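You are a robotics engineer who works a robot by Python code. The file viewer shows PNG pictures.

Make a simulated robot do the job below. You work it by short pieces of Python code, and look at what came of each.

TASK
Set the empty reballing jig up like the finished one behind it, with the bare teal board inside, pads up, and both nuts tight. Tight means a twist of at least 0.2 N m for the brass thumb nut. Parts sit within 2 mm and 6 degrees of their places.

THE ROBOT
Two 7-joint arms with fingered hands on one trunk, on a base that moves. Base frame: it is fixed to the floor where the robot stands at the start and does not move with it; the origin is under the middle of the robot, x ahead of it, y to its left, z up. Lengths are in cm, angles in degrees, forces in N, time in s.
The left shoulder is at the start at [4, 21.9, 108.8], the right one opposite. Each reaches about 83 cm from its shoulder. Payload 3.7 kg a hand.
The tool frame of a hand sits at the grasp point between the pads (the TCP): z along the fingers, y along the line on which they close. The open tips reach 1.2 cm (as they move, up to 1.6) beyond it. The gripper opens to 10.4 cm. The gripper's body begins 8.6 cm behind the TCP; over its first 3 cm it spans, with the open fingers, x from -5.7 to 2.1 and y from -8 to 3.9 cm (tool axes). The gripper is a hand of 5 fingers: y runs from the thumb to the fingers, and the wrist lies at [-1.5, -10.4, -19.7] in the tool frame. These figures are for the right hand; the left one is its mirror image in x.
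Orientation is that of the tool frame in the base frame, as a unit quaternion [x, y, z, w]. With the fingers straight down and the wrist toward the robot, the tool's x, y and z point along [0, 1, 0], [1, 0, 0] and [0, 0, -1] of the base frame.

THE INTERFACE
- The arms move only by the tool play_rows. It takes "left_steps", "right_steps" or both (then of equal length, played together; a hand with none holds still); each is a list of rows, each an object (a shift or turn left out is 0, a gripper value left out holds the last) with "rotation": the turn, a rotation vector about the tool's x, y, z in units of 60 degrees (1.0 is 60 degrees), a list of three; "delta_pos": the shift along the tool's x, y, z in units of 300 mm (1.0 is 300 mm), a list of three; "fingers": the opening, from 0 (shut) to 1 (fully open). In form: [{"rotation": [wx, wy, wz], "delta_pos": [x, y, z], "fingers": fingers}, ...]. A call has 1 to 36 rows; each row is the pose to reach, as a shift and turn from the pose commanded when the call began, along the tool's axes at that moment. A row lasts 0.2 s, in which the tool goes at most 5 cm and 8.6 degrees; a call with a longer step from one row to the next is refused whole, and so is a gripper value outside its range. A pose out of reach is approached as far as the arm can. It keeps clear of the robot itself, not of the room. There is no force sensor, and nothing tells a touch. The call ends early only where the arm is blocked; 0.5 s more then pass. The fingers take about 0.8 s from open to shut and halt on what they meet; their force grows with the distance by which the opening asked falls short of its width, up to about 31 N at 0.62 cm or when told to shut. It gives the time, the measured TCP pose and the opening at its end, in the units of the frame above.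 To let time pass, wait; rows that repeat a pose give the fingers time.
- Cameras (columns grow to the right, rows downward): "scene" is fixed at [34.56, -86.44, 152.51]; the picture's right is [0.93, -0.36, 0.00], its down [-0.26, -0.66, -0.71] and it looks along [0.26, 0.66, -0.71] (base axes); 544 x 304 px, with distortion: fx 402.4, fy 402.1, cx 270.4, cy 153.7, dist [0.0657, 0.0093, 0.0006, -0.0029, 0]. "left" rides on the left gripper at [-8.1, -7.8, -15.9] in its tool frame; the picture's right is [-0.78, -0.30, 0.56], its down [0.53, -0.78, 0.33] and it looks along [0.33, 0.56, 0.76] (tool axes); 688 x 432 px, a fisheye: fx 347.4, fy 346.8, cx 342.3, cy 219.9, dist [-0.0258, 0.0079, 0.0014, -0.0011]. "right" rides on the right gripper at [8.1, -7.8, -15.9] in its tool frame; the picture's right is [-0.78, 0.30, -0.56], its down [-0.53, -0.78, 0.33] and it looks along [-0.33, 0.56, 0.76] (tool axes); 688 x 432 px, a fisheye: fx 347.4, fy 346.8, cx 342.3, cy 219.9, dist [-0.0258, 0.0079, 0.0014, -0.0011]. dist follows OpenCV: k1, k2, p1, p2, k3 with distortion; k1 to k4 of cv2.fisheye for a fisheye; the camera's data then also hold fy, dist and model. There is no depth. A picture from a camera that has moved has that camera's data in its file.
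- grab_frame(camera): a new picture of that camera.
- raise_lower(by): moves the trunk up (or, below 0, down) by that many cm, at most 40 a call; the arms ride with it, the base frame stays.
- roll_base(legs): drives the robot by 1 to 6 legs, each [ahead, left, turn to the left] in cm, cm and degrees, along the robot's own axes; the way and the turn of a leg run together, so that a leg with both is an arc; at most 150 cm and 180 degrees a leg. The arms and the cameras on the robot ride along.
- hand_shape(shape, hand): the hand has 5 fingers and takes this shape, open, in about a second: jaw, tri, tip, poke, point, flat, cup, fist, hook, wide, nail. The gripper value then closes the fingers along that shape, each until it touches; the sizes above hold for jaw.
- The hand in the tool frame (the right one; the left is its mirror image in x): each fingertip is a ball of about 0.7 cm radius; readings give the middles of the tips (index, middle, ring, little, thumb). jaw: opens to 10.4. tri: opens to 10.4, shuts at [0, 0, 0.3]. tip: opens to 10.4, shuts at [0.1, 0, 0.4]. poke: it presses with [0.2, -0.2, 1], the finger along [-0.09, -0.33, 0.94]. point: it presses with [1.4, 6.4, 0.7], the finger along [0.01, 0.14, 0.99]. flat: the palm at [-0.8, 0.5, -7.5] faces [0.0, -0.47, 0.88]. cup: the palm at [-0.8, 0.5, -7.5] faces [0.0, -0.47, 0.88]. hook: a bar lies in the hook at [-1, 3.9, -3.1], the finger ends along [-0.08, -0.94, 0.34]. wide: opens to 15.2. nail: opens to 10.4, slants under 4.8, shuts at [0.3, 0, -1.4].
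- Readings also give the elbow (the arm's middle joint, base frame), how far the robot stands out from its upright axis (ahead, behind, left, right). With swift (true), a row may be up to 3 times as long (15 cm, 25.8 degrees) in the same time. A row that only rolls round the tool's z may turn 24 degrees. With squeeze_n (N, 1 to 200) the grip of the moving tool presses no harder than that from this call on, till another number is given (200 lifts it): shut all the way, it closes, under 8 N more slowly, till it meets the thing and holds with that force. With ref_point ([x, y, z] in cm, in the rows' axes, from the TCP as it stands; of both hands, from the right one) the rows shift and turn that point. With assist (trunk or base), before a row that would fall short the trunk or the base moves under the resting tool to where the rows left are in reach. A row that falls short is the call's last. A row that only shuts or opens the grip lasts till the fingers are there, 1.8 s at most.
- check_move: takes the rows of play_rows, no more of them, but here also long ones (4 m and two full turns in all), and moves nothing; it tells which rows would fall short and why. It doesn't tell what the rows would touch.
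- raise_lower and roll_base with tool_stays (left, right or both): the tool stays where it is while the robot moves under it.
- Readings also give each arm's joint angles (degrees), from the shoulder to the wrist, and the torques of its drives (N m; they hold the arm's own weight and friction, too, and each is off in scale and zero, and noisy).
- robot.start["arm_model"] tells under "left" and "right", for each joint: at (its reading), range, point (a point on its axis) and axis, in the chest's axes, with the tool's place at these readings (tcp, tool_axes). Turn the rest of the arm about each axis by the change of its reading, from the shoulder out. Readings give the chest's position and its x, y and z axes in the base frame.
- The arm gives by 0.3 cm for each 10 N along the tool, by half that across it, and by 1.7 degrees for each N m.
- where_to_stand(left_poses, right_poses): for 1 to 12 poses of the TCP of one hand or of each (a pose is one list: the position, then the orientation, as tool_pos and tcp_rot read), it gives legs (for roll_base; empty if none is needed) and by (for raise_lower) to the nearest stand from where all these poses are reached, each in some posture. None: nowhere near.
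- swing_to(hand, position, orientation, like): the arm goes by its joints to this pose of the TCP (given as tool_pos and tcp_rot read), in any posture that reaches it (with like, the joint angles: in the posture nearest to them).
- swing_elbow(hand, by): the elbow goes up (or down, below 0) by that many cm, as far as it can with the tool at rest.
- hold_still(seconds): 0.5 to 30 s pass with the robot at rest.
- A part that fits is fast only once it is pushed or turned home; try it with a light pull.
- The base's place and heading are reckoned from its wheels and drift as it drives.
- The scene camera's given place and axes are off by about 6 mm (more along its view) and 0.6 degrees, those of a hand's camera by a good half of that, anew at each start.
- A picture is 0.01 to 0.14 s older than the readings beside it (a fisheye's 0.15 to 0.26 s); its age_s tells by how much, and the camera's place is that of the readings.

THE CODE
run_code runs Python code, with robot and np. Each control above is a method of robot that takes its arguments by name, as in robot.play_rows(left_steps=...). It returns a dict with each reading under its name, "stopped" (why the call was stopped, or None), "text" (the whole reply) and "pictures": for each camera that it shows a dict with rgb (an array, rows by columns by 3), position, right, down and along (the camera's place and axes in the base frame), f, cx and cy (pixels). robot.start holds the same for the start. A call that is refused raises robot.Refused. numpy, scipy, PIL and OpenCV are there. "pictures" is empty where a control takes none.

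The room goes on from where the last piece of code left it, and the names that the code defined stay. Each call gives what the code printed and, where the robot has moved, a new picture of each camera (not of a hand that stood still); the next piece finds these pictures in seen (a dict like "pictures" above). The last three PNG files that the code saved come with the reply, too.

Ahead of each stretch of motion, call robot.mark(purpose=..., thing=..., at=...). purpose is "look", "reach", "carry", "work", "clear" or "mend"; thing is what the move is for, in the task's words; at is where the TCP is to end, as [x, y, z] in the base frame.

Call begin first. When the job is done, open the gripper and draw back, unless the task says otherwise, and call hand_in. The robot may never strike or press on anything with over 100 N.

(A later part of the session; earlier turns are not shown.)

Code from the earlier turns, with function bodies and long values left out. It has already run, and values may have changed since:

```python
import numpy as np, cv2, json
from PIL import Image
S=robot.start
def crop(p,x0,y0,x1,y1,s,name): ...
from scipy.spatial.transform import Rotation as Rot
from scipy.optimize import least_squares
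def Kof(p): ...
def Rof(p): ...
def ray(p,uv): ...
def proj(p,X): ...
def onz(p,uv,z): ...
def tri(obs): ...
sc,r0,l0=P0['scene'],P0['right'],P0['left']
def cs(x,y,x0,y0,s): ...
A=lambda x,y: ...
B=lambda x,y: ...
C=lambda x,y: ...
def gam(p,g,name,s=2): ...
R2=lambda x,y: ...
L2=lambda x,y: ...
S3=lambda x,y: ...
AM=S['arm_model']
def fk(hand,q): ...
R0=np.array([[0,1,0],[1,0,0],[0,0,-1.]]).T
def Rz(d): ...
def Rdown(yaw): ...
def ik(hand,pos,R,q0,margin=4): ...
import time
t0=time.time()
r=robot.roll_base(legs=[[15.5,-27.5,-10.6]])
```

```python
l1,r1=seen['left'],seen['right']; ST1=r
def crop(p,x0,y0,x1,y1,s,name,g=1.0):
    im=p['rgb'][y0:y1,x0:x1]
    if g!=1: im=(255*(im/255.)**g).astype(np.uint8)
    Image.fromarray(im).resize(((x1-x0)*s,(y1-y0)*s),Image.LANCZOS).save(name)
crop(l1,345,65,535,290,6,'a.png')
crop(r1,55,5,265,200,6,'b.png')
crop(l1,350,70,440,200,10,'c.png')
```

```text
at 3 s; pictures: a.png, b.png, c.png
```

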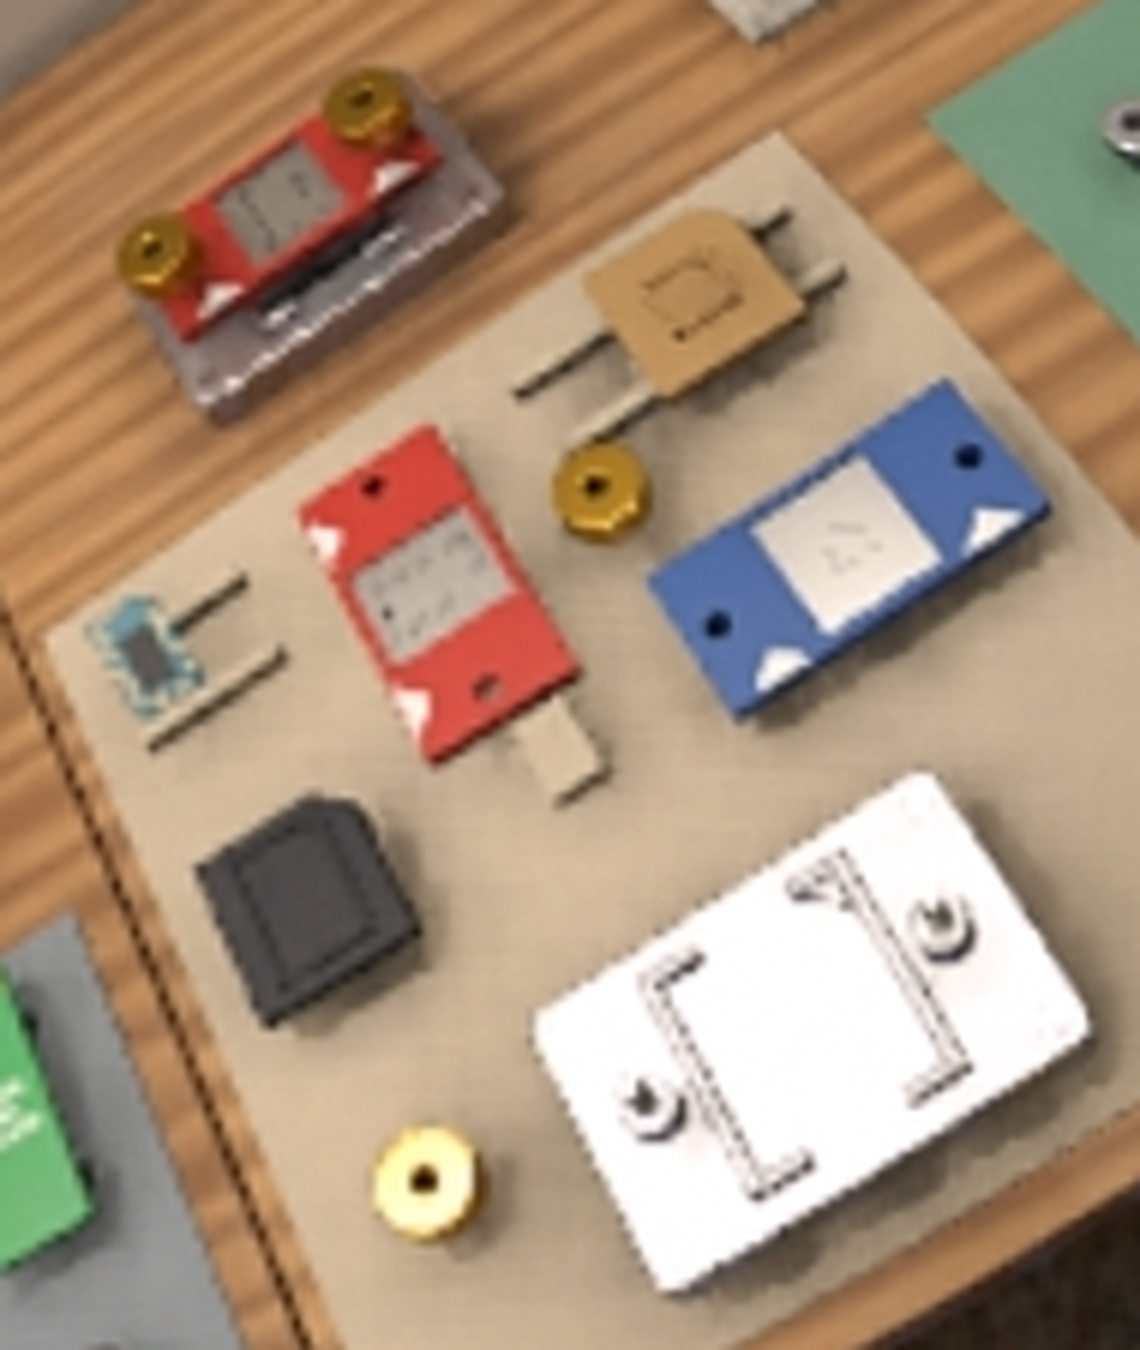

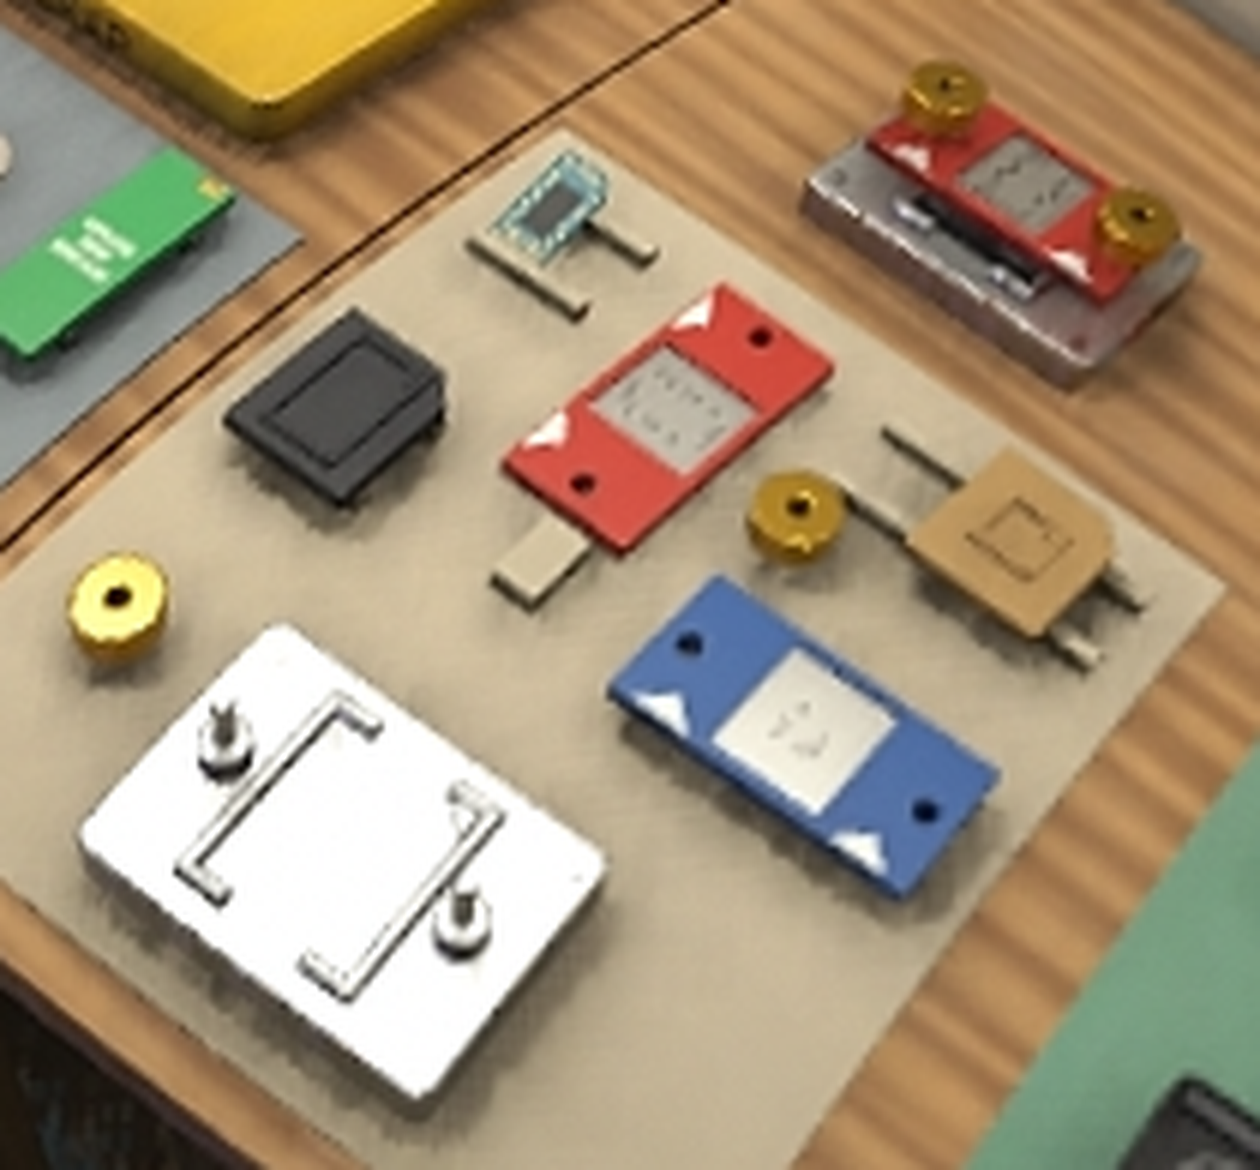

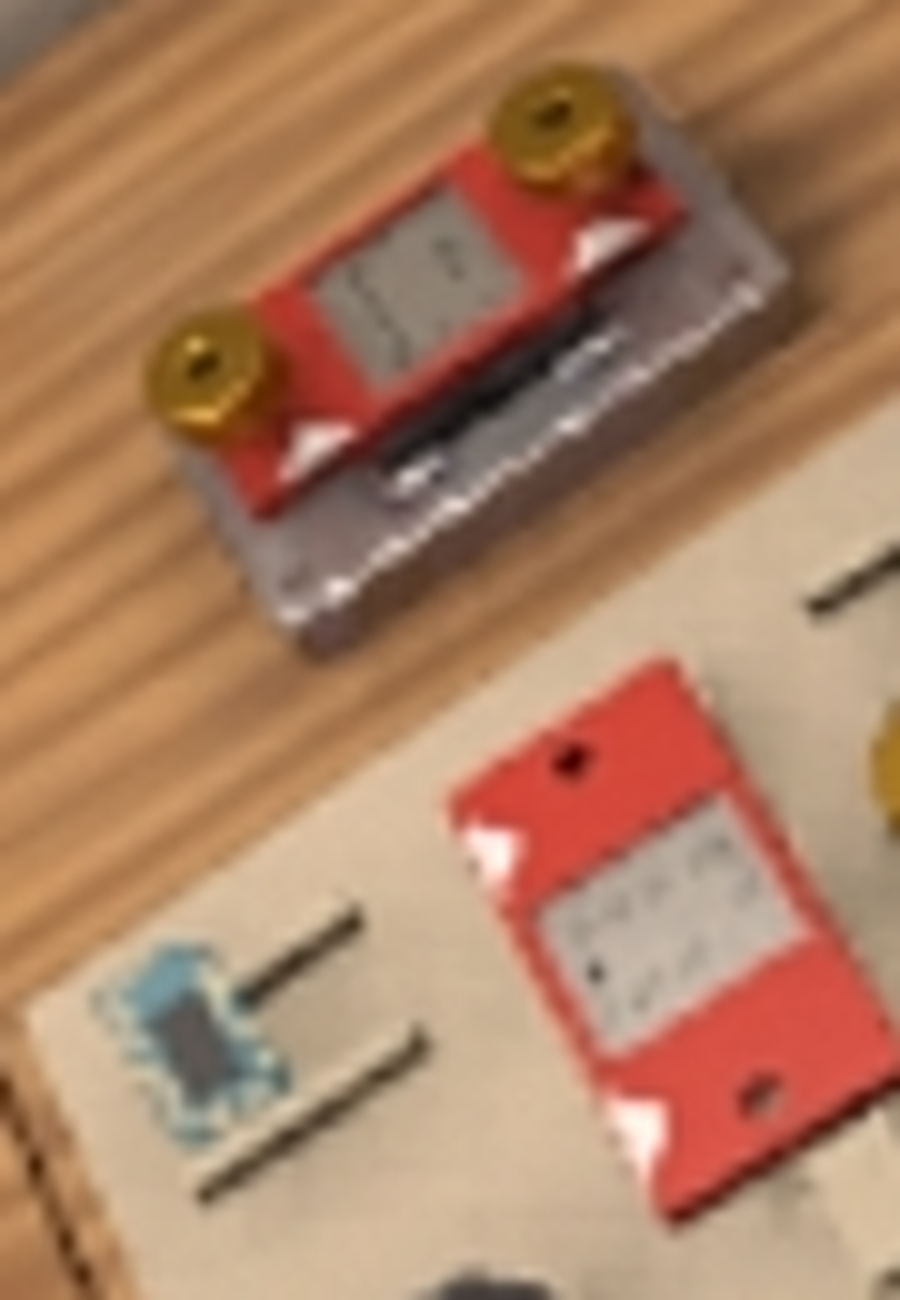

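```python
TH=-10.6
RW=Rz(TH)   # bench -> base
def W(p): return np.array(p,float)@RW.T
def Bn(p): return np.array(p,float)@RW
def pose(r,h): return np.array(r[h+'_tool_pos'],float),Rot.from_quat(r[h+'_tcp_rot']).as_matrix()
V={}  # views
V['l0']=dict(p=l0,hand='left',grp=0);V['r0']=dict(p=r0,hand='right',grp=0);V['sc']=dict(p=sc,hand='scene',grp=0)
V['l1']=dict(p=l1,hand='left',grp=1);V['r1']=dict(p=r1,hand='right',grp=1)
OBS={}
def add(view,org,s,d):
    for k,(x,y) in d.items(): OBS[(view,k)]=cs(x,y,org[0],org[1],s)
add('sc',(255,180),5,dict(nut1=(202,185),nut2=(614,379),redh1=(498,288),redh2=(676,263),mat_a=(35,158),mat_b=(645,65),board=(594,114),fn1=(898,151),fn2=(994,309),blueh1=(484,414),blueh2=(555,603)))
add('r0',(250,90),5,dict(nut1=(283,471),redh1=(559,429),redh2=(639,322),mat_a=(57,541),mat_b=(472,106),board=(494,181),fn1=(745,145),fn2=(864,275),blueh2=(788,716)))
add('l0',(490,0),6,dict(nut1=(488,432),nut2=(542,25),redh1=(467,144),redh2=(339,19),mat_a=(508,700),mat_b=(33,104),board=(146,106),blueh1=(658,116),blueh2=(833,47)))
add('l1',(345,65),6,dict(nut1=(424,1181),nut2=(596,487),redh1=(486,688),redh2=(374,487),mat_b=(45,637),mat_c=(779,131),board=(148,657),fn1=(152,249),fn2=(362,100),blueh1=(716,625),blueh2=(968,457),nNL=(264,1018),nFL=(196,868),nNR=(418,925),rNL=(432,760),rFL=(299,512),rFR=(431,424),rNR=(578,669)))
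add('r1',(55,5),6,dict(nut1=(118,597),nut2=(798,507),redh1=(582,484),redh2=(761,337),mat_b=(563,127),mat_c=(1227,586),board=(551,209),fn1=(945,85),fn2=(1141,214),blueh1=(689,644),blueh2=(925,811),nNL=(224,416),nFL=(353,309),nNR=(338,494),rNL=(503,462),rFL=(722,283),rFR=(835,368),rNR=(620,546)))
CAL={'left':np.zeros(6),'right':np.zeros(6),'scene':np.zeros(6),'g0':np.zeros(3)}
DV={}
def corr(p,c):
    R=Rof(p); q=dict(p); q['position']=np.array(p['position'])+R@c[:3]
    R=R@Rot.from_rotvec(np.radians(c[3:])).as_matrix(); q['right'],q['down'],q['along']=R.T; return q
def cam(n,cal=None,dv=None):
    cal=cal or CAL; dv=DV if dv is None else dv; v=V[n]; q=corr(v['p'],cal[v['hand']])
    if n in dv: q=corr(q,dv[n])
    if v['grp']==0:
        g=cal['g0']; R=Rz(g[2]); c=np.array([60,-45,0.]); q['position']=R@(q['position']-c)+c+[g[0],g[1],0]
        for a in ('right','down','along'): q[a]=R@q[a]
    return q
PT={}
def BA(sp=0.03,sr=0.08,verbose=True):
    names=sorted({k for v,k in OBS}); names=[k for k in names if sum(kk==k for v,kk in OBS)>=2]
    vs=[n for n in V if any(v==n for v,k in OBS)]
    X0=np.array([tri([(cam(v),OBS[v,kk]) for v,kk in OBS if kk==k])[0] for k in names])
    idx={n:[(names.index(k),OBS[v,k]) for v,k in OBS if v==n and k in names] for n in vs}
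    def un(x):
        cal={'left':x[:6],'right':x[6:12],'scene':x[12:18],'g0':x[18:21]}
        dv={n:x[21+6*i:27+6*i] for i,n in enumerate(vs)}
        return cal,dv,x[21+6*len(vs):].reshape(-1,3)
    def f(x):
        cal,dv,X=un(x); r=[]
        for n in vs:
            if idx[n]: r.append(((proj(cam(n,cal,dv),X[[i for i,_ in idx[n]]])-np.array([u for _,u in idx[n]]))/0.35).ravel())
        r+=[x[:12]/np.array(([.25]*3+[.3]*3)*2),x[12:18]/.6,x[18:21]/1.]
        r+=[dv[n]/np.array([sp]*3+[sr]*3) for n in vs]
        return np.concatenate(r)
    x0=np.r_[CAL['left'],CAL['right'],CAL['scene'],CAL['g0'],np.zeros(6*len(vs)),X0.ravel()]
    s=least_squares(f,x0,loss='soft_l1',f_scale=2,max_nfev=25)
    cal,dv,X=un(s.x); CAL.update(cal); DV.clear(); DV.update(dv)
    for k,x in zip(names,X): PT[k]=x
    if verbose:
        print({k:v.round(2) for k,v in CAL.items()})
        for n in vs:
            e=np.linalg.norm(proj(cam(n),X[[i for i,_ in idx[n]]])-np.array([u for _,u in idx[n]]),axis=1)
            print(n,'rms %.2f max %.2f %s'%(np.sqrt((e**2).mean()),e.max(),names[idx[n][e.argmax()][0]]),dv[n].round(2))
        for k in names: print(k,Bn(PT[k]))
BA()
def ortho(p,z,u0,u1,v0,v1,s=60,name=None,g=1.0,grid=True):
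    # picture: up=+u, left=+v
    H,Wd=int((u1-u0)*s),int((v1-v0)*s)
    uu,vv=np.meshgrid(u1-(np.arange(H)+.5)/s,v1-(np.arange(Wd)+.5)/s,indexing='ij')
    m=proj(p,W(np.c_[uu.ravel(),vv.ravel(),np.full(uu.size,z)])).reshape(H,Wd,2).astype(np.float32)
    im=cv2.remap(p['rgb'],m[...,0],m[...,1],cv2.INTER_CUBIC)
    if g!=1: im=(255*(im/255.)**g).astype(np.uint8)
    if grid:
        im=im.copy()
        for u in range(int(np.ceil(u0)),int(np.floor(u1))+1):
            y=int((u1-u)*s); cv2.putText(im,str(u),(2,y+4),0,.45,(255,0,255),1)
            for v in range(int(np.ceil(v0)),int(np.floor(v1))+1): cv2.circle(im,(int((v1-v)*s),y),1,(0,255,0),-1)
        for v in range(int(np.ceil(v0)),int(np.floor(v1))+1): cv2.putText(im,str(v),(int((v1-v)*s)-16,12),0,.4,(255,0,255),1)
    if name: Image.fromarray(im).save(name)
    return im
```

```text
{'left': array([-0.17,  0.18, -0.01,  0.02, -0.22,  0.01]), 'right': array([ 0.22,  0.07,  0.15, -0.21,  0.23, -0.15]), 'scene': array([-0.06, -0.02,  0.13,  0.11, -0.14,  0.31]), 'g0': array([ 0.15, -0.65, -0.2 ])}
l0 rms 0.18 max 0.36 board [ 0.    0.01  0.   -0.04  0.02  0.02]
r0 rms 0.28 max 0.50 board [ 0.01 -0.    0.    0.04  0.06  0.02]
sc rms 0.16 max 0.26 board [-0.   -0.    0.    0.   -0.    0.01]
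l1 rms 0.20 max 0.45 nNL [-0.   -0.   -0.    0.04 -0.03 -0.02]
r1 rms 0.22 max 0.43 nNL [-0.    0.    0.   -0.06 -0.05 -0.03]
blueh1 [ 73.07 -41.66  81.19]
blueh2 [ 73.   -49.35  81.19]
board [ 83.07 -28.07  80.67]
fn1 [ 93.12 -34.71  83.97]
fn2 [ 93.06 -42.47  83.97]
mat_a [ 58.04 -25.09  79.87]
mat_b [ 86.7  -25.31  79.88]
mat_c [ 86.12 -51.82  80.12]
nFL [ 75.74 -26.95  81.21]
nNL [ 70.75 -26.95  81.22]
nNR [ 70.36 -31.65  81.8 ]
nut1 [ 64.78 -28.94  81.28]
nut2 [ 78.54 -41.19  81.29]
rFL [ 84.33 -33.93  80.55]
rFR [ 84.39 -38.43  80.23]
rNL [ 74.93 -33.7   80.48]
rNR [ 74.56 -38.16  80.82]
redh1 [ 75.78 -35.88  80.52]
redh2 [ 83.49 -36.14  80.52]
at 3 s; pictures: none, as the robot has not moved
```

```python
def side(ims,name): 
    Image.fromarray(np.hstack(ims)).save(name)
side([ortho(cam(n),81.6,57,69,-45,-31,45,g=1.0) for n in ('l1','r1')]+[ortho(cam('l0'),81.6,57,69,-45,-31,45)],'a.png')
side([ortho(cam(n),81.25,69,87,-34,-24,55,g=.7) for n in ('l1','r1','sc')],'b.png')
```

```text
at 3 s; pictures: a.png, b.png
```

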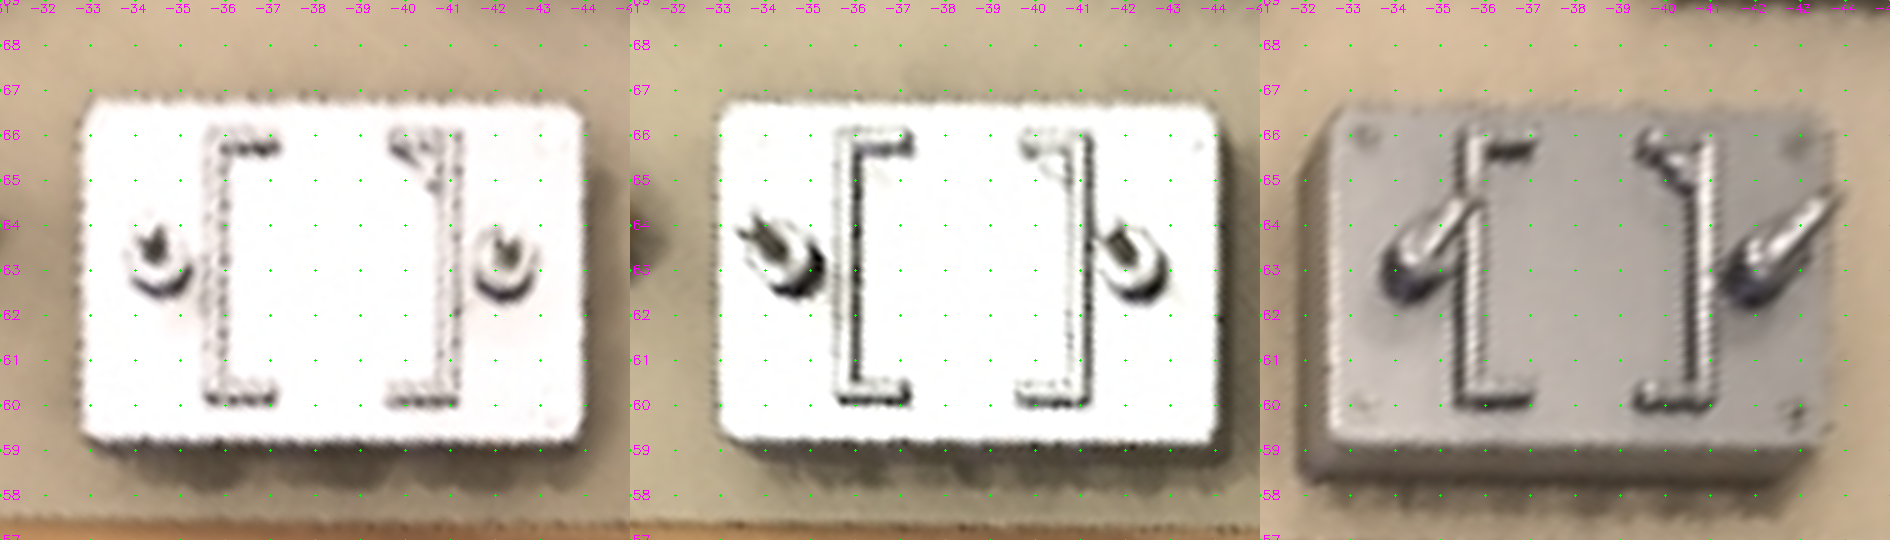

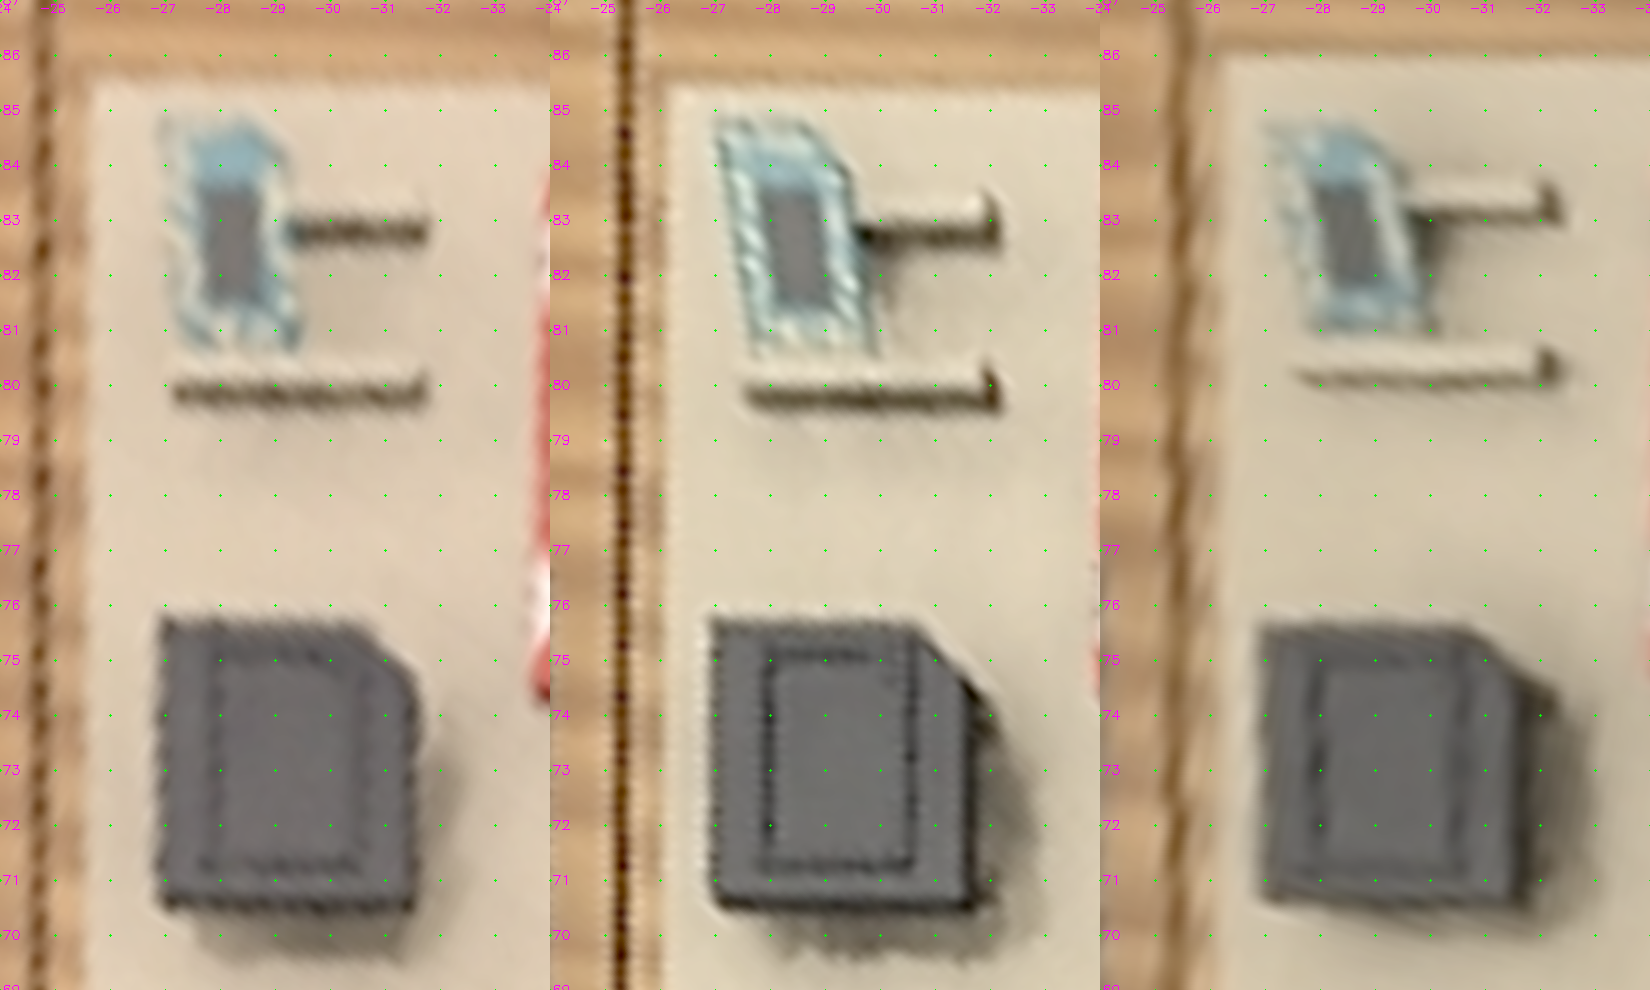

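```python
def Rb(yaw,tilt_v=0,tilt_u=0):
    # tool orientation in bench axes; tilt about bench v / u axes
    return Rot.from_euler('y',tilt_v,degrees=True).as_matrix()@Rot.from_euler('x',tilt_u,degrees=True).as_matrix()@Rdown(yaw)
def pq(p,R): return list(W(p))+list(Rot.from_matrix(RW@R).as_quat())
LP=[pq([73.2,-29.2,81.5],Rb(0)),pq([63,-38.4,82.5],Rb(0)),pq([83,-28,81],Rb(-90,-17)),pq([63,-38.4,83],Rb(-90)),pq([79.6,-36,81],Rb(-90)),pq([63,-38.4,86],Rb(0))]
RP=[pq([64.8,-29,81],Rb(90)),pq([78.5,-41.2,81],Rb(60)),pq([63,-34.6,84],Rb(130)),pq([63,-34.6,84],Rb(-20)),pq([63,-42.3,84],Rb(130)),pq([63,-42.3,84],Rb(-20))]
print(robot.where_to_stand(left_poses=LP,right_poses=RP)['text'])
for bu,bv in [(23,-27),(24.5,-28.5)]:
    print(bu,bv)
    for hand,PP in (('left',LP),('right',RP)):
        for P in PP:
            p=Bn(P[:3])-[bu,bv,108.7]; R=RW.T@Rot.from_quat(P[3:]).as_matrix()
            q,e=ik(hand,p,R,np.array([104,-9,-113,94,65,-75,111.]) if hand=='left' and abs(R[0,1])>.5 else np.array([50,40,-55,110,60,-80,20.]))
            print(hand,p,q.round(0),round(e,2))
```

```text
legs: [[15.0, -15.0, 0.0]]
by: 10.0
23 -27
left [ 50.2  -2.2 -27.2] [ 103.    8. -120.   98.   59.  -64.  104.] 0.0
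left [ 40.  -11.4 -26.2] [ 104.   -8. -114.  102.   63.  -77.  118.] 0.0
left [ 60.   -1.  -27.7] [ 63.  12. -55.  64.  73. -66. -58.] 0.0
left [ 40.  -11.4 -25.7] [ 62.  10. -67.  94.  72. -73. -16.] 0.0
left [ 56.6  -9.  -27.7] [ 68.  -5. -51.  41.  75. -76. -56.] 0.0
left [ 40.  -11.4 -22.7] [ 107.   -7. -110.  103.   67.  -78.  116.] 0.0
right [ 41.8  -2.  -27.7] [ 52.  29. -55. 103.  78. -77. -30.] 0.0
right [ 55.5 -14.2 -27.7] [ 55.  35. -48.  83.  75. -71. -27.] 0.0
right [ 40.   -7.6 -24.7] [  56.   27.  -50.   93.   97. -102.  -69.] 0.0
right [ 40.   -7.6 -24.7] [  75.   27.  -86.  127.   43. -111.  110.] 0.0
right [ 40.  -15.3 -24.7] [  55.   38.  -48.   95.  102. -103.  -76.] 0.0
right [ 40.  -15.3 -24.7] [  60.   42.  -70.  134.   35. -111.   94.] 0.0
24.5 -28.5
left [ 48.7  -0.7 -27.2] [ 104.   11. -120.  103.   57.  -65.  106.] 0.0
left [ 38.5  -9.9 -26.2] [ 104.   -6. -114.  107.   62.  -78.  121.] 0.0
left [ 58.5   0.5 -27.7] [ 61.  16. -55.  71.  73. -67. -55.] 0.0
left [ 38.5  -9.9 -25.7] [ 60.  12. -66. 100.  71. -74. -14.] 0.0
left [ 55.1  -7.5 -27.7] [ 66.  -0. -53.  52.  76. -76. -51.] 0.0
left [ 38.5  -9.9 -22.7] [ 108.   -5. -110.  108.   66.  -80.  119.] 0.0
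right [ 40.3  -0.5 -27.7] [ 52.  28. -57. 106.  76. -76. -27.] 0.0
right [ 54.  -12.7 -27.7] [ 54.  35. -49.  88.  74. -70. -23.] 0.0
right [ 38.5  -6.1 -24.7] [  56.   26.  -52.   97.   97. -100.  -66.] 0.0
right [ 38.5  -6.1 -24.7] [  79.   24.  -91.  128.   46. -111.  117.] 0.0
right [ 38.5 -13.8 -24.7] [  54.   37.  -48.   99.  101. -102.  -73.] 0.0
right [ 38.5 -13.8 -24.7] [  68.   40.  -79.  136.   39. -111.  103.] 0.0
at 3 s; pictures: scene
```

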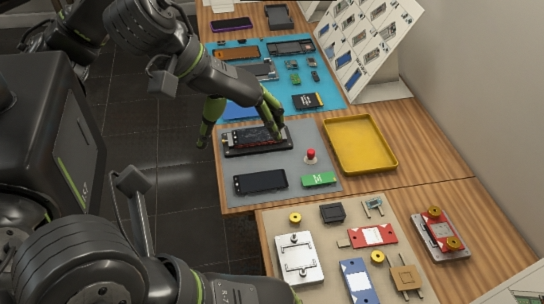

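```python
for P in LP: print('L',Bn(P[:3]),robot.where_to_stand(left_poses=[P])['text'].replace('\n',' '))
for P in RP: print('R',Bn(P[:3]),robot.where_to_stand(right_poses=[P])['text'].replace('\n',' '))
```

```text
L [ 73.2 -29.2  81.5] legs: [] by: 0.0
L [ 63.  -38.4  82.5] legs: [] by: 0.0
L [ 83. -28.  81.] legs: [[7.5, 0.0, 0.0], [0.0, 0.0, -15.0]] by: 0.0
L [ 63.  -38.4  83. ] legs: [] by: 0.0
L [ 79.6 -36.   81. ] legs: [[7.5, -7.5, 0.0], [0.0, 0.0, -15.0]] by: 0.0
L [ 63.  -38.4  86. ] legs: [] by: 0.0
R [ 64.8 -29.   81. ] legs: [] by: 0.0
R [ 78.5 -41.2  81. ] legs: [[7.5, 0.0, 0.0]] by: 0.0
R [ 63.  -34.6  84. ] legs: [] by: 0.0
R [ 63.  -34.6  84. ] legs: [] by: 0.0
R [ 63.  -42.3  84. ] legs: [] by: 0.0
R [ 63.  -42.3  84. ] legs: [] by: 0.0
at 3 s; pictures: scene
```

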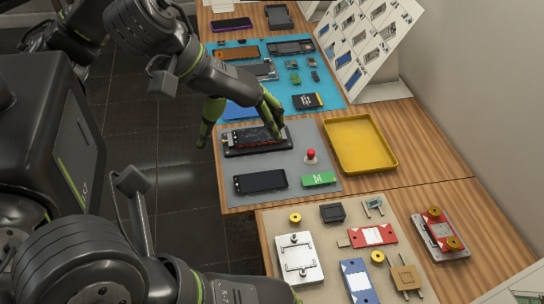

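```python
from scipy.spatial.transform import Slerp
LAST=ST1
def bpose(r,h):
    p,R=pose(r,h); return Bn(p),RW.T@R
CMD={h:bpose(LAST,h) for h in ('left','right')}
FING={'left':1.0,'right':1.0}
def wp(p,R=None,f=None,v=4.0,w=7.5): return dict(p=np.array(p,float),R=R,f=f,v=v,w=w)
def timeline(h,wps):
    p,R=CMD[h]; f=FING[h]; T=[0.];P=[p];Rs=[R];F=[f]
    for a in wps:
        R2=R if a['R'] is None else a['R']; f2=f if a['f'] is None else a['f']
        d=np.linalg.norm(a['p']-p); an=np.degrees(Rot.from_matrix(R.T@R2).magnitude())
        T.append(T[-1]+max(d/a['v'],an/a['w'],a.get('n',0),1e-3)); P.append(a['p']);Rs.append(R2);F.append(f2); p,R,f=a['p'],R2,f2
    return np.array(T),np.array(P),Rs,np.array(F)
def sample(h,wps,n=None,sm=1.0):
    T,P,Rs,F=timeline(h,wps); sl=Slerp(T,Rot.from_matrix(np.array(Rs)))
    if n is None: n=int(np.ceil(T[-1]+sm-1e-6))
    k=(T[-1]+sm)/n; out=[]
    for i in range(1,n+1):
        ts=np.clip(i*k-sm*np.linspace(0,1,7),0,T[-1])
        if i==n: ts[:]=T[-1]
        out.append((np.array([np.interp(ts,T,P[:,j]).mean() for j in range(3)]),sl(ts).mean().as_matrix(),float(np.interp(ts,T,F).mean())))
    return out
def torows(h,poses,fing=True):
    p0,Ra=CMD[h]; rows=[]
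    for p,R,f in poses:
        d=dict(rotation=[float(x) for x in Rot.from_matrix(Ra.T@R).as_rotvec()/np.radians(60)],delta_pos=[float(x) for x in Ra.T@(p-p0)/30])
        if fing and f is not None: d['fingers']=float(np.clip(f,0,1))
        rows.append(d)
    return rows
def yawof(R): return np.degrees(np.arctan2(R[1,1],R[0,1]))
def rep(r,hs=('left','right')):
    print('t',r['time'],'stopped',r['stopped'])
    for h in hs:
        p,R=bpose(r,h); print(h,p,'err',p-CMD[h][0],np.degrees(Rot.from_matrix(R@CMD[h][1].T).as_rotvec()),'yaw %.1f'%yawof(R),'w',r[h+'_width'],'\n  q',r[h+'_joint angles'],'tq',r[h+'_joint torques'],'\n  tips',r[h+'_fingertips'])
def plan(left=None,right=None,sm=1.0):
    d={h:w for h,w in (('left',left),('right',right)) if w}
    n=max(len(sample(h,w,sm=sm)) for h,w in d.items())
    return {h:sample(h,w,n,sm) for h,w in d.items()}
def chk(left=None,right=None,sm=1.0):
    pl=plan(left,right,sm); r=robot.check_move(**{h+'_steps':torows(h,ps) for h,ps in pl.items()}); print(len(list(pl.values())[0]),'rows:',r['text']); return r
def play(pl,quiet=False,**kw):
    global LAST
    r=robot.play_rows(**{h+'_steps':torows(h,ps) for h,ps in pl.items()},**kw); LAST=r
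    for h,ps in pl.items():
        CMD[h]=ps[-1][:2]
        if ps[-1][2] is not None: FING[h]=ps[-1][2]
    if not quiet: rep(r,list(pl))
    if r['stopped']: print(r['text'])
    return r
def go(left=None,right=None,sm=1.0,quiet=False,**kw): return play(plan(left,right,sm),quiet,**kw)
for off in ([-6.5,2,0],[-8,2,0]):
    off=np.array(off)
    chk(left=[wp([73.2,-29.2,90]+off,Rb(0)),wp([83,-28,88]+off,Rb(-90,-17)),wp([83,-28,81]+off)])
    chk(left=[wp([63,-38,90]+off,Rb(-90)),wp([79.6,-36,88]+off,Rb(-90)),wp([79.6,-36,80.7]+off)])
    chk(left=[wp([63,-38,90]+off,Rb(0)),wp([63,-38,82]+off)])
```

```text
21 rows: every row is in reach
left fingertips at the last pose, as now bent (base frame): [[68.9, -45.0, 80.7], [70.5, -45.4, 81.1], [71.9, -45.8, 82.0], [72.9, -45.7, 84.3], [71.5, -33.6, 81.0]]
20 rows: every row is in reach
left fingertips at the last pose, as now bent (base frame): [[64.0, -52.3, 80.6], [65.6, -52.7, 80.5], [67.3, -53.1, 80.9], [68.8, -53.1, 82.8], [66.7, -40.9, 80.7]]
8 rows: every row is in reach
left fingertips at the last pose, as now bent (base frame): [[54.5, -47.3, 81.9], [54.9, -45.6, 81.8], [55.3, -44.0, 82.2], [55.3, -42.4, 84.1], [43.1, -44.5, 82.0]]
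21 rows: every row is in reach
left fingertips at the last pose, as now bent (base frame): [[67.4, -44.8, 80.7], [69.0, -45.2, 81.1], [70.5, -45.5, 82.0], [71.4, -45.4, 84.2], [70.1, -33.4, 81.0]]
20 rows: every row is in reach
left fingertips at the last pose, as now bent (base frame): [[62.5, -52.0, 80.6], [64.1, -52.4, 80.5], [65.8, -52.8, 80.9], [67.3, -52.8, 82.8], [65.2, -40.6, 80.7]]
8 rows: every row is in reach
left fingertips at the last pose, as now bent (base frame): [[53.0, -47.0, 81.9], [53.4, -45.3, 81.8], [53.9, -43.7, 82.2], [53.8, -42.1, 84.1], [41.6, -44.3, 82.0]]
at 3 s; pictures: scene
```

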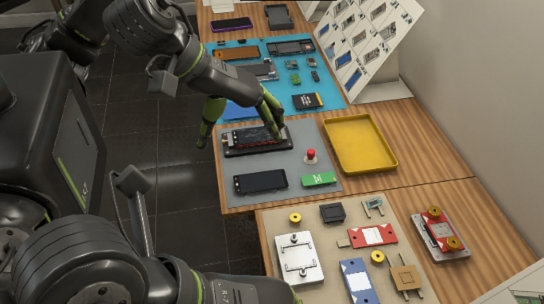

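```python
off=np.array([-6.5,2,0])
def chk_long(h,poses):
    r=robot.check_move(**{h+'_steps':torows(h,[(np.array(p,float),R,None) for p,R in poses])}); print(r['text'].split('\n'+h+' fingertips')[0]); return r
for s in ([63,-34.6,84],[63,-42.3,84]):
    s=np.array(s)+off
    chk_long('right',[(s+[0,-10,5],Rb(40))]+[(s,Rb(y)) for y in (90,120,140,160,175)])
    chk_long('right',[(s+[0,-10,5],Rb(40))]+[(s,Rb(y)) for y in (90,120,60,20,0,-20,-40,-60)])
```

```text
right hand would fall short: row 3, 4, 5, 6 (row 3: joint 1, 2 at its end (1 is at the shoulder); short by 0.2 cm and 14.0 degrees; another posture of the arm reaches the last pose; with assist the robot looks for a place from which the rows are in reach)
right hand would fall short: row 3, 4, 5, 6, 7, 8, 9 (row 3: joint 1, 2 at its end (1 is at the shoulder); short by 0.2 cm and 14.0 degrees; another posture of the arm reaches the last pose; with assist the robot looks for a place from which the rows are in reach)
every row is in reach
every row is in reach
at 3 s; pictures: scene
```

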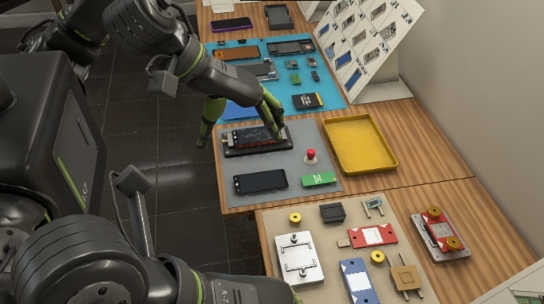

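```python
robot.mark(purpose="reach",thing="black nest",at=[53,-44.7,108.9])
r=robot.roll_base(legs=[[6.5,-2,0]]); LAST=r
CMD={h:bpose(r,h) for h in ('left','right')}
def snap(name,h,r=None):
    p=r['pictures'][h] if r is not None and h in r['pictures'] else robot.grab_frame(camera=h)['pictures'][h]
    V[name]=dict(p=p,hand=h,grp=2,st=LAST); return p
print(r['text'])
r=robot.hand_shape(shape='tip',hand='left'); LAST=r; rep(r)
l2=snap('l2','left'); r2=snap('r2','right')
```

```text
time: 4.2
left_tool_pos: [52.92, -44.67, 108.98]
left_tcp_rot: [0.769, 0.64, -0.001, 0.0]
left_width: 10.36
left_shape: jaw
left_fingertips: [[-0.62, 5.81, 0.31], [1.05, 5.79, 0.43], [2.8, 5.97, 0.01], [4.27, 5.69, -1.89], [0.04, -5.92, 0.2]]
left_joint angles: [131.4, 9.1, -88.1, 108.0, 95.0, -91.1, 99.2]
left_joint torques: [10.06, 3.66, 5.91, -3.78, -0.78, -0.05, 0.1]
left_elbow: [50.44, -12.53, 129.68]
right_tool_pos: [44.77, -74.08, 108.75]
right_tcp_rot: [0.769, 0.639, -0.001, -0.002]
right_width: 10.35
right_shape: jaw
right_fingertips: [[0.62, 5.8, 0.34], [-1.1, 5.95, 0.45], [-2.78, 5.91, 0.02], [-4.37, 5.68, -1.91], [-0.06, -5.89, 0.09]]
right_joint angles: [38.8, 110.1, -3.9, 125.8, 105.6, -77.1, 33.0]
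right_joint torques: [2.51, 8.58, 5.6, -2.98, -0.34, 0.64, 0.02]
right_elbow: [8.45, -82.94, 118.44]
trunk travel left (down, up): [-32.5, 14.6]
robot x, y, heading: [19.36, -32.39, -10.6]
stands out: [43.2, 38.7, 30.2, 59.7]
chest position: [19.1, -32.52, 108.64]
chest axes: [[0.9831, -0.1829, -0.0008], [0.1829, 0.9831, 0.0022], [0.0004, -0.0024, 1.0]]
t 5.1 stopped None
left [ 60.21 -34.14 109.03] err [-0.03  0.04  0.05] [0. 0. 0.] yaw 0.1 w 10.32 
  q [131.5, 9.1, -88.0, 108.0, 95.0, -91.2, 99.2] tq [10.08, 3.21, 5.62, -4.51, -0.77, -0.05, 0.07] 
  tips [[-0.1, 5.75, 0.27], [0.94, -0.29, -4.59], [2.47, -0.79, -5.02], [3.63, -0.93, -5.57], [0.04, -5.92, 0.2]]
right [ 57.51 -64.55 108.7 ] err [-0.13  0.03 -0.05] [0. 0. 0.] yaw 0.0 w 10.35 
  q [38.9, 110.1, -4.0, 125.8, 105.5, -77.1, 33.0] tq [3.37, 8.0, 5.1, -3.32, -0.41, 0.63, -0.03] 
  tips [[0.62, 5.8, 0.34], [-1.1, 5.95, 0.45], [-2.78, 5.91, 0.02], [-4.37, 5.68, -1.91], [-0.06, -5.89, 0.09]]
at 5 s; pictures: scene, right, left
```

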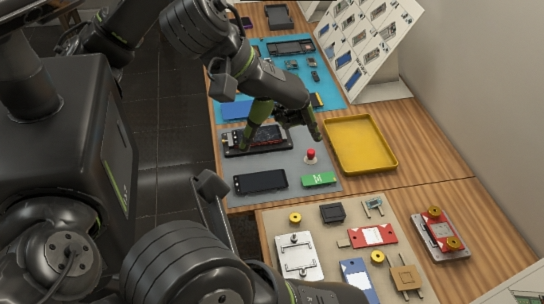

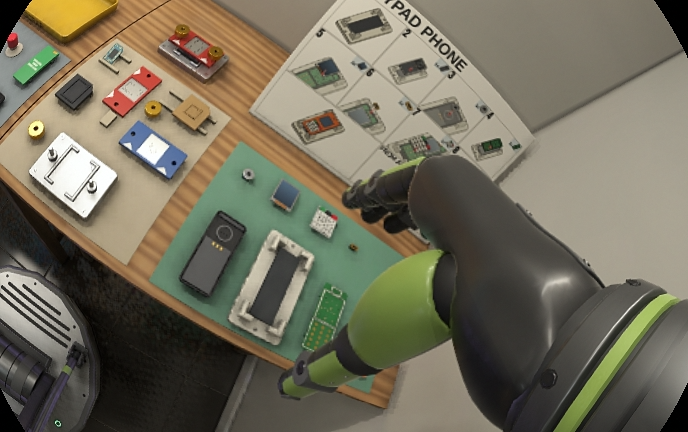

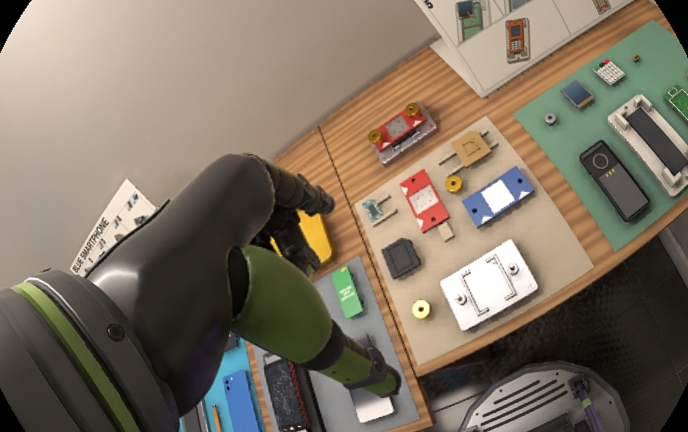

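```python
CMD['left']=(np.array([60.23,-34.16,109.0]),Rb(0.1))
robot.mark(purpose="reach",thing="black nest",at=list(W([73.2,-29.25,86.5])))
r=go(left=[wp([73.2,-29.25,90],Rb(0),.65),wp([73.2,-29.25,86.5],v=2.5)])
l3=snap('l3','left')
```

```text
t 8.0 stopped None
left [ 73.14 -29.09  86.63] err [-0.06  0.16  0.13] [-0.09  0.07  0.14] yaw 0.1 w 7.03 
  q [105.7, 14.4, -111.8, 105.6, 61.4, -71.3, 100.2] tq [13.93, 1.48, 7.02, -1.69, -0.64, -0.07, 0.02] 
  tips [[0.02, 4.11, 0.42], [0.92, -0.43, -4.7], [2.42, -0.72, -5.51], [3.63, -0.78, -6.18], [-0.04, -4.19, 0.28]]
at 8 s; pictures: scene, left
```

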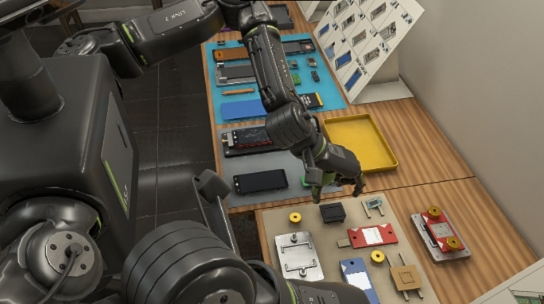

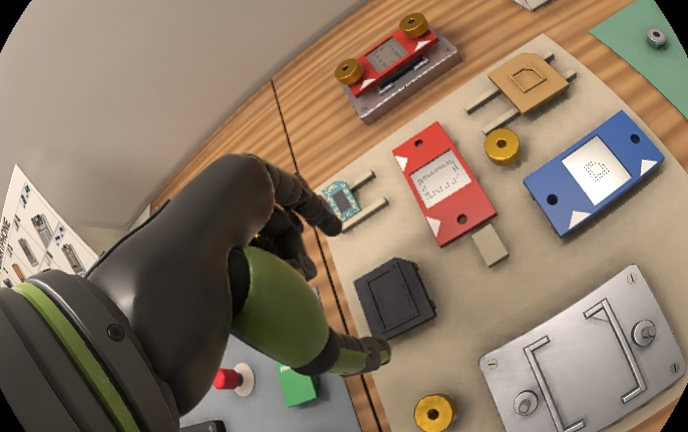

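```python
crop(l3,310,0,520,270,5,'a.png',.8)
crop(l3,470,250,688,432,6,'b.png')
crop(l3,335,235,455,355,9,'c.png',.55)
```

```text
at 8 s; pictures: a.png, b.png, c.png
```

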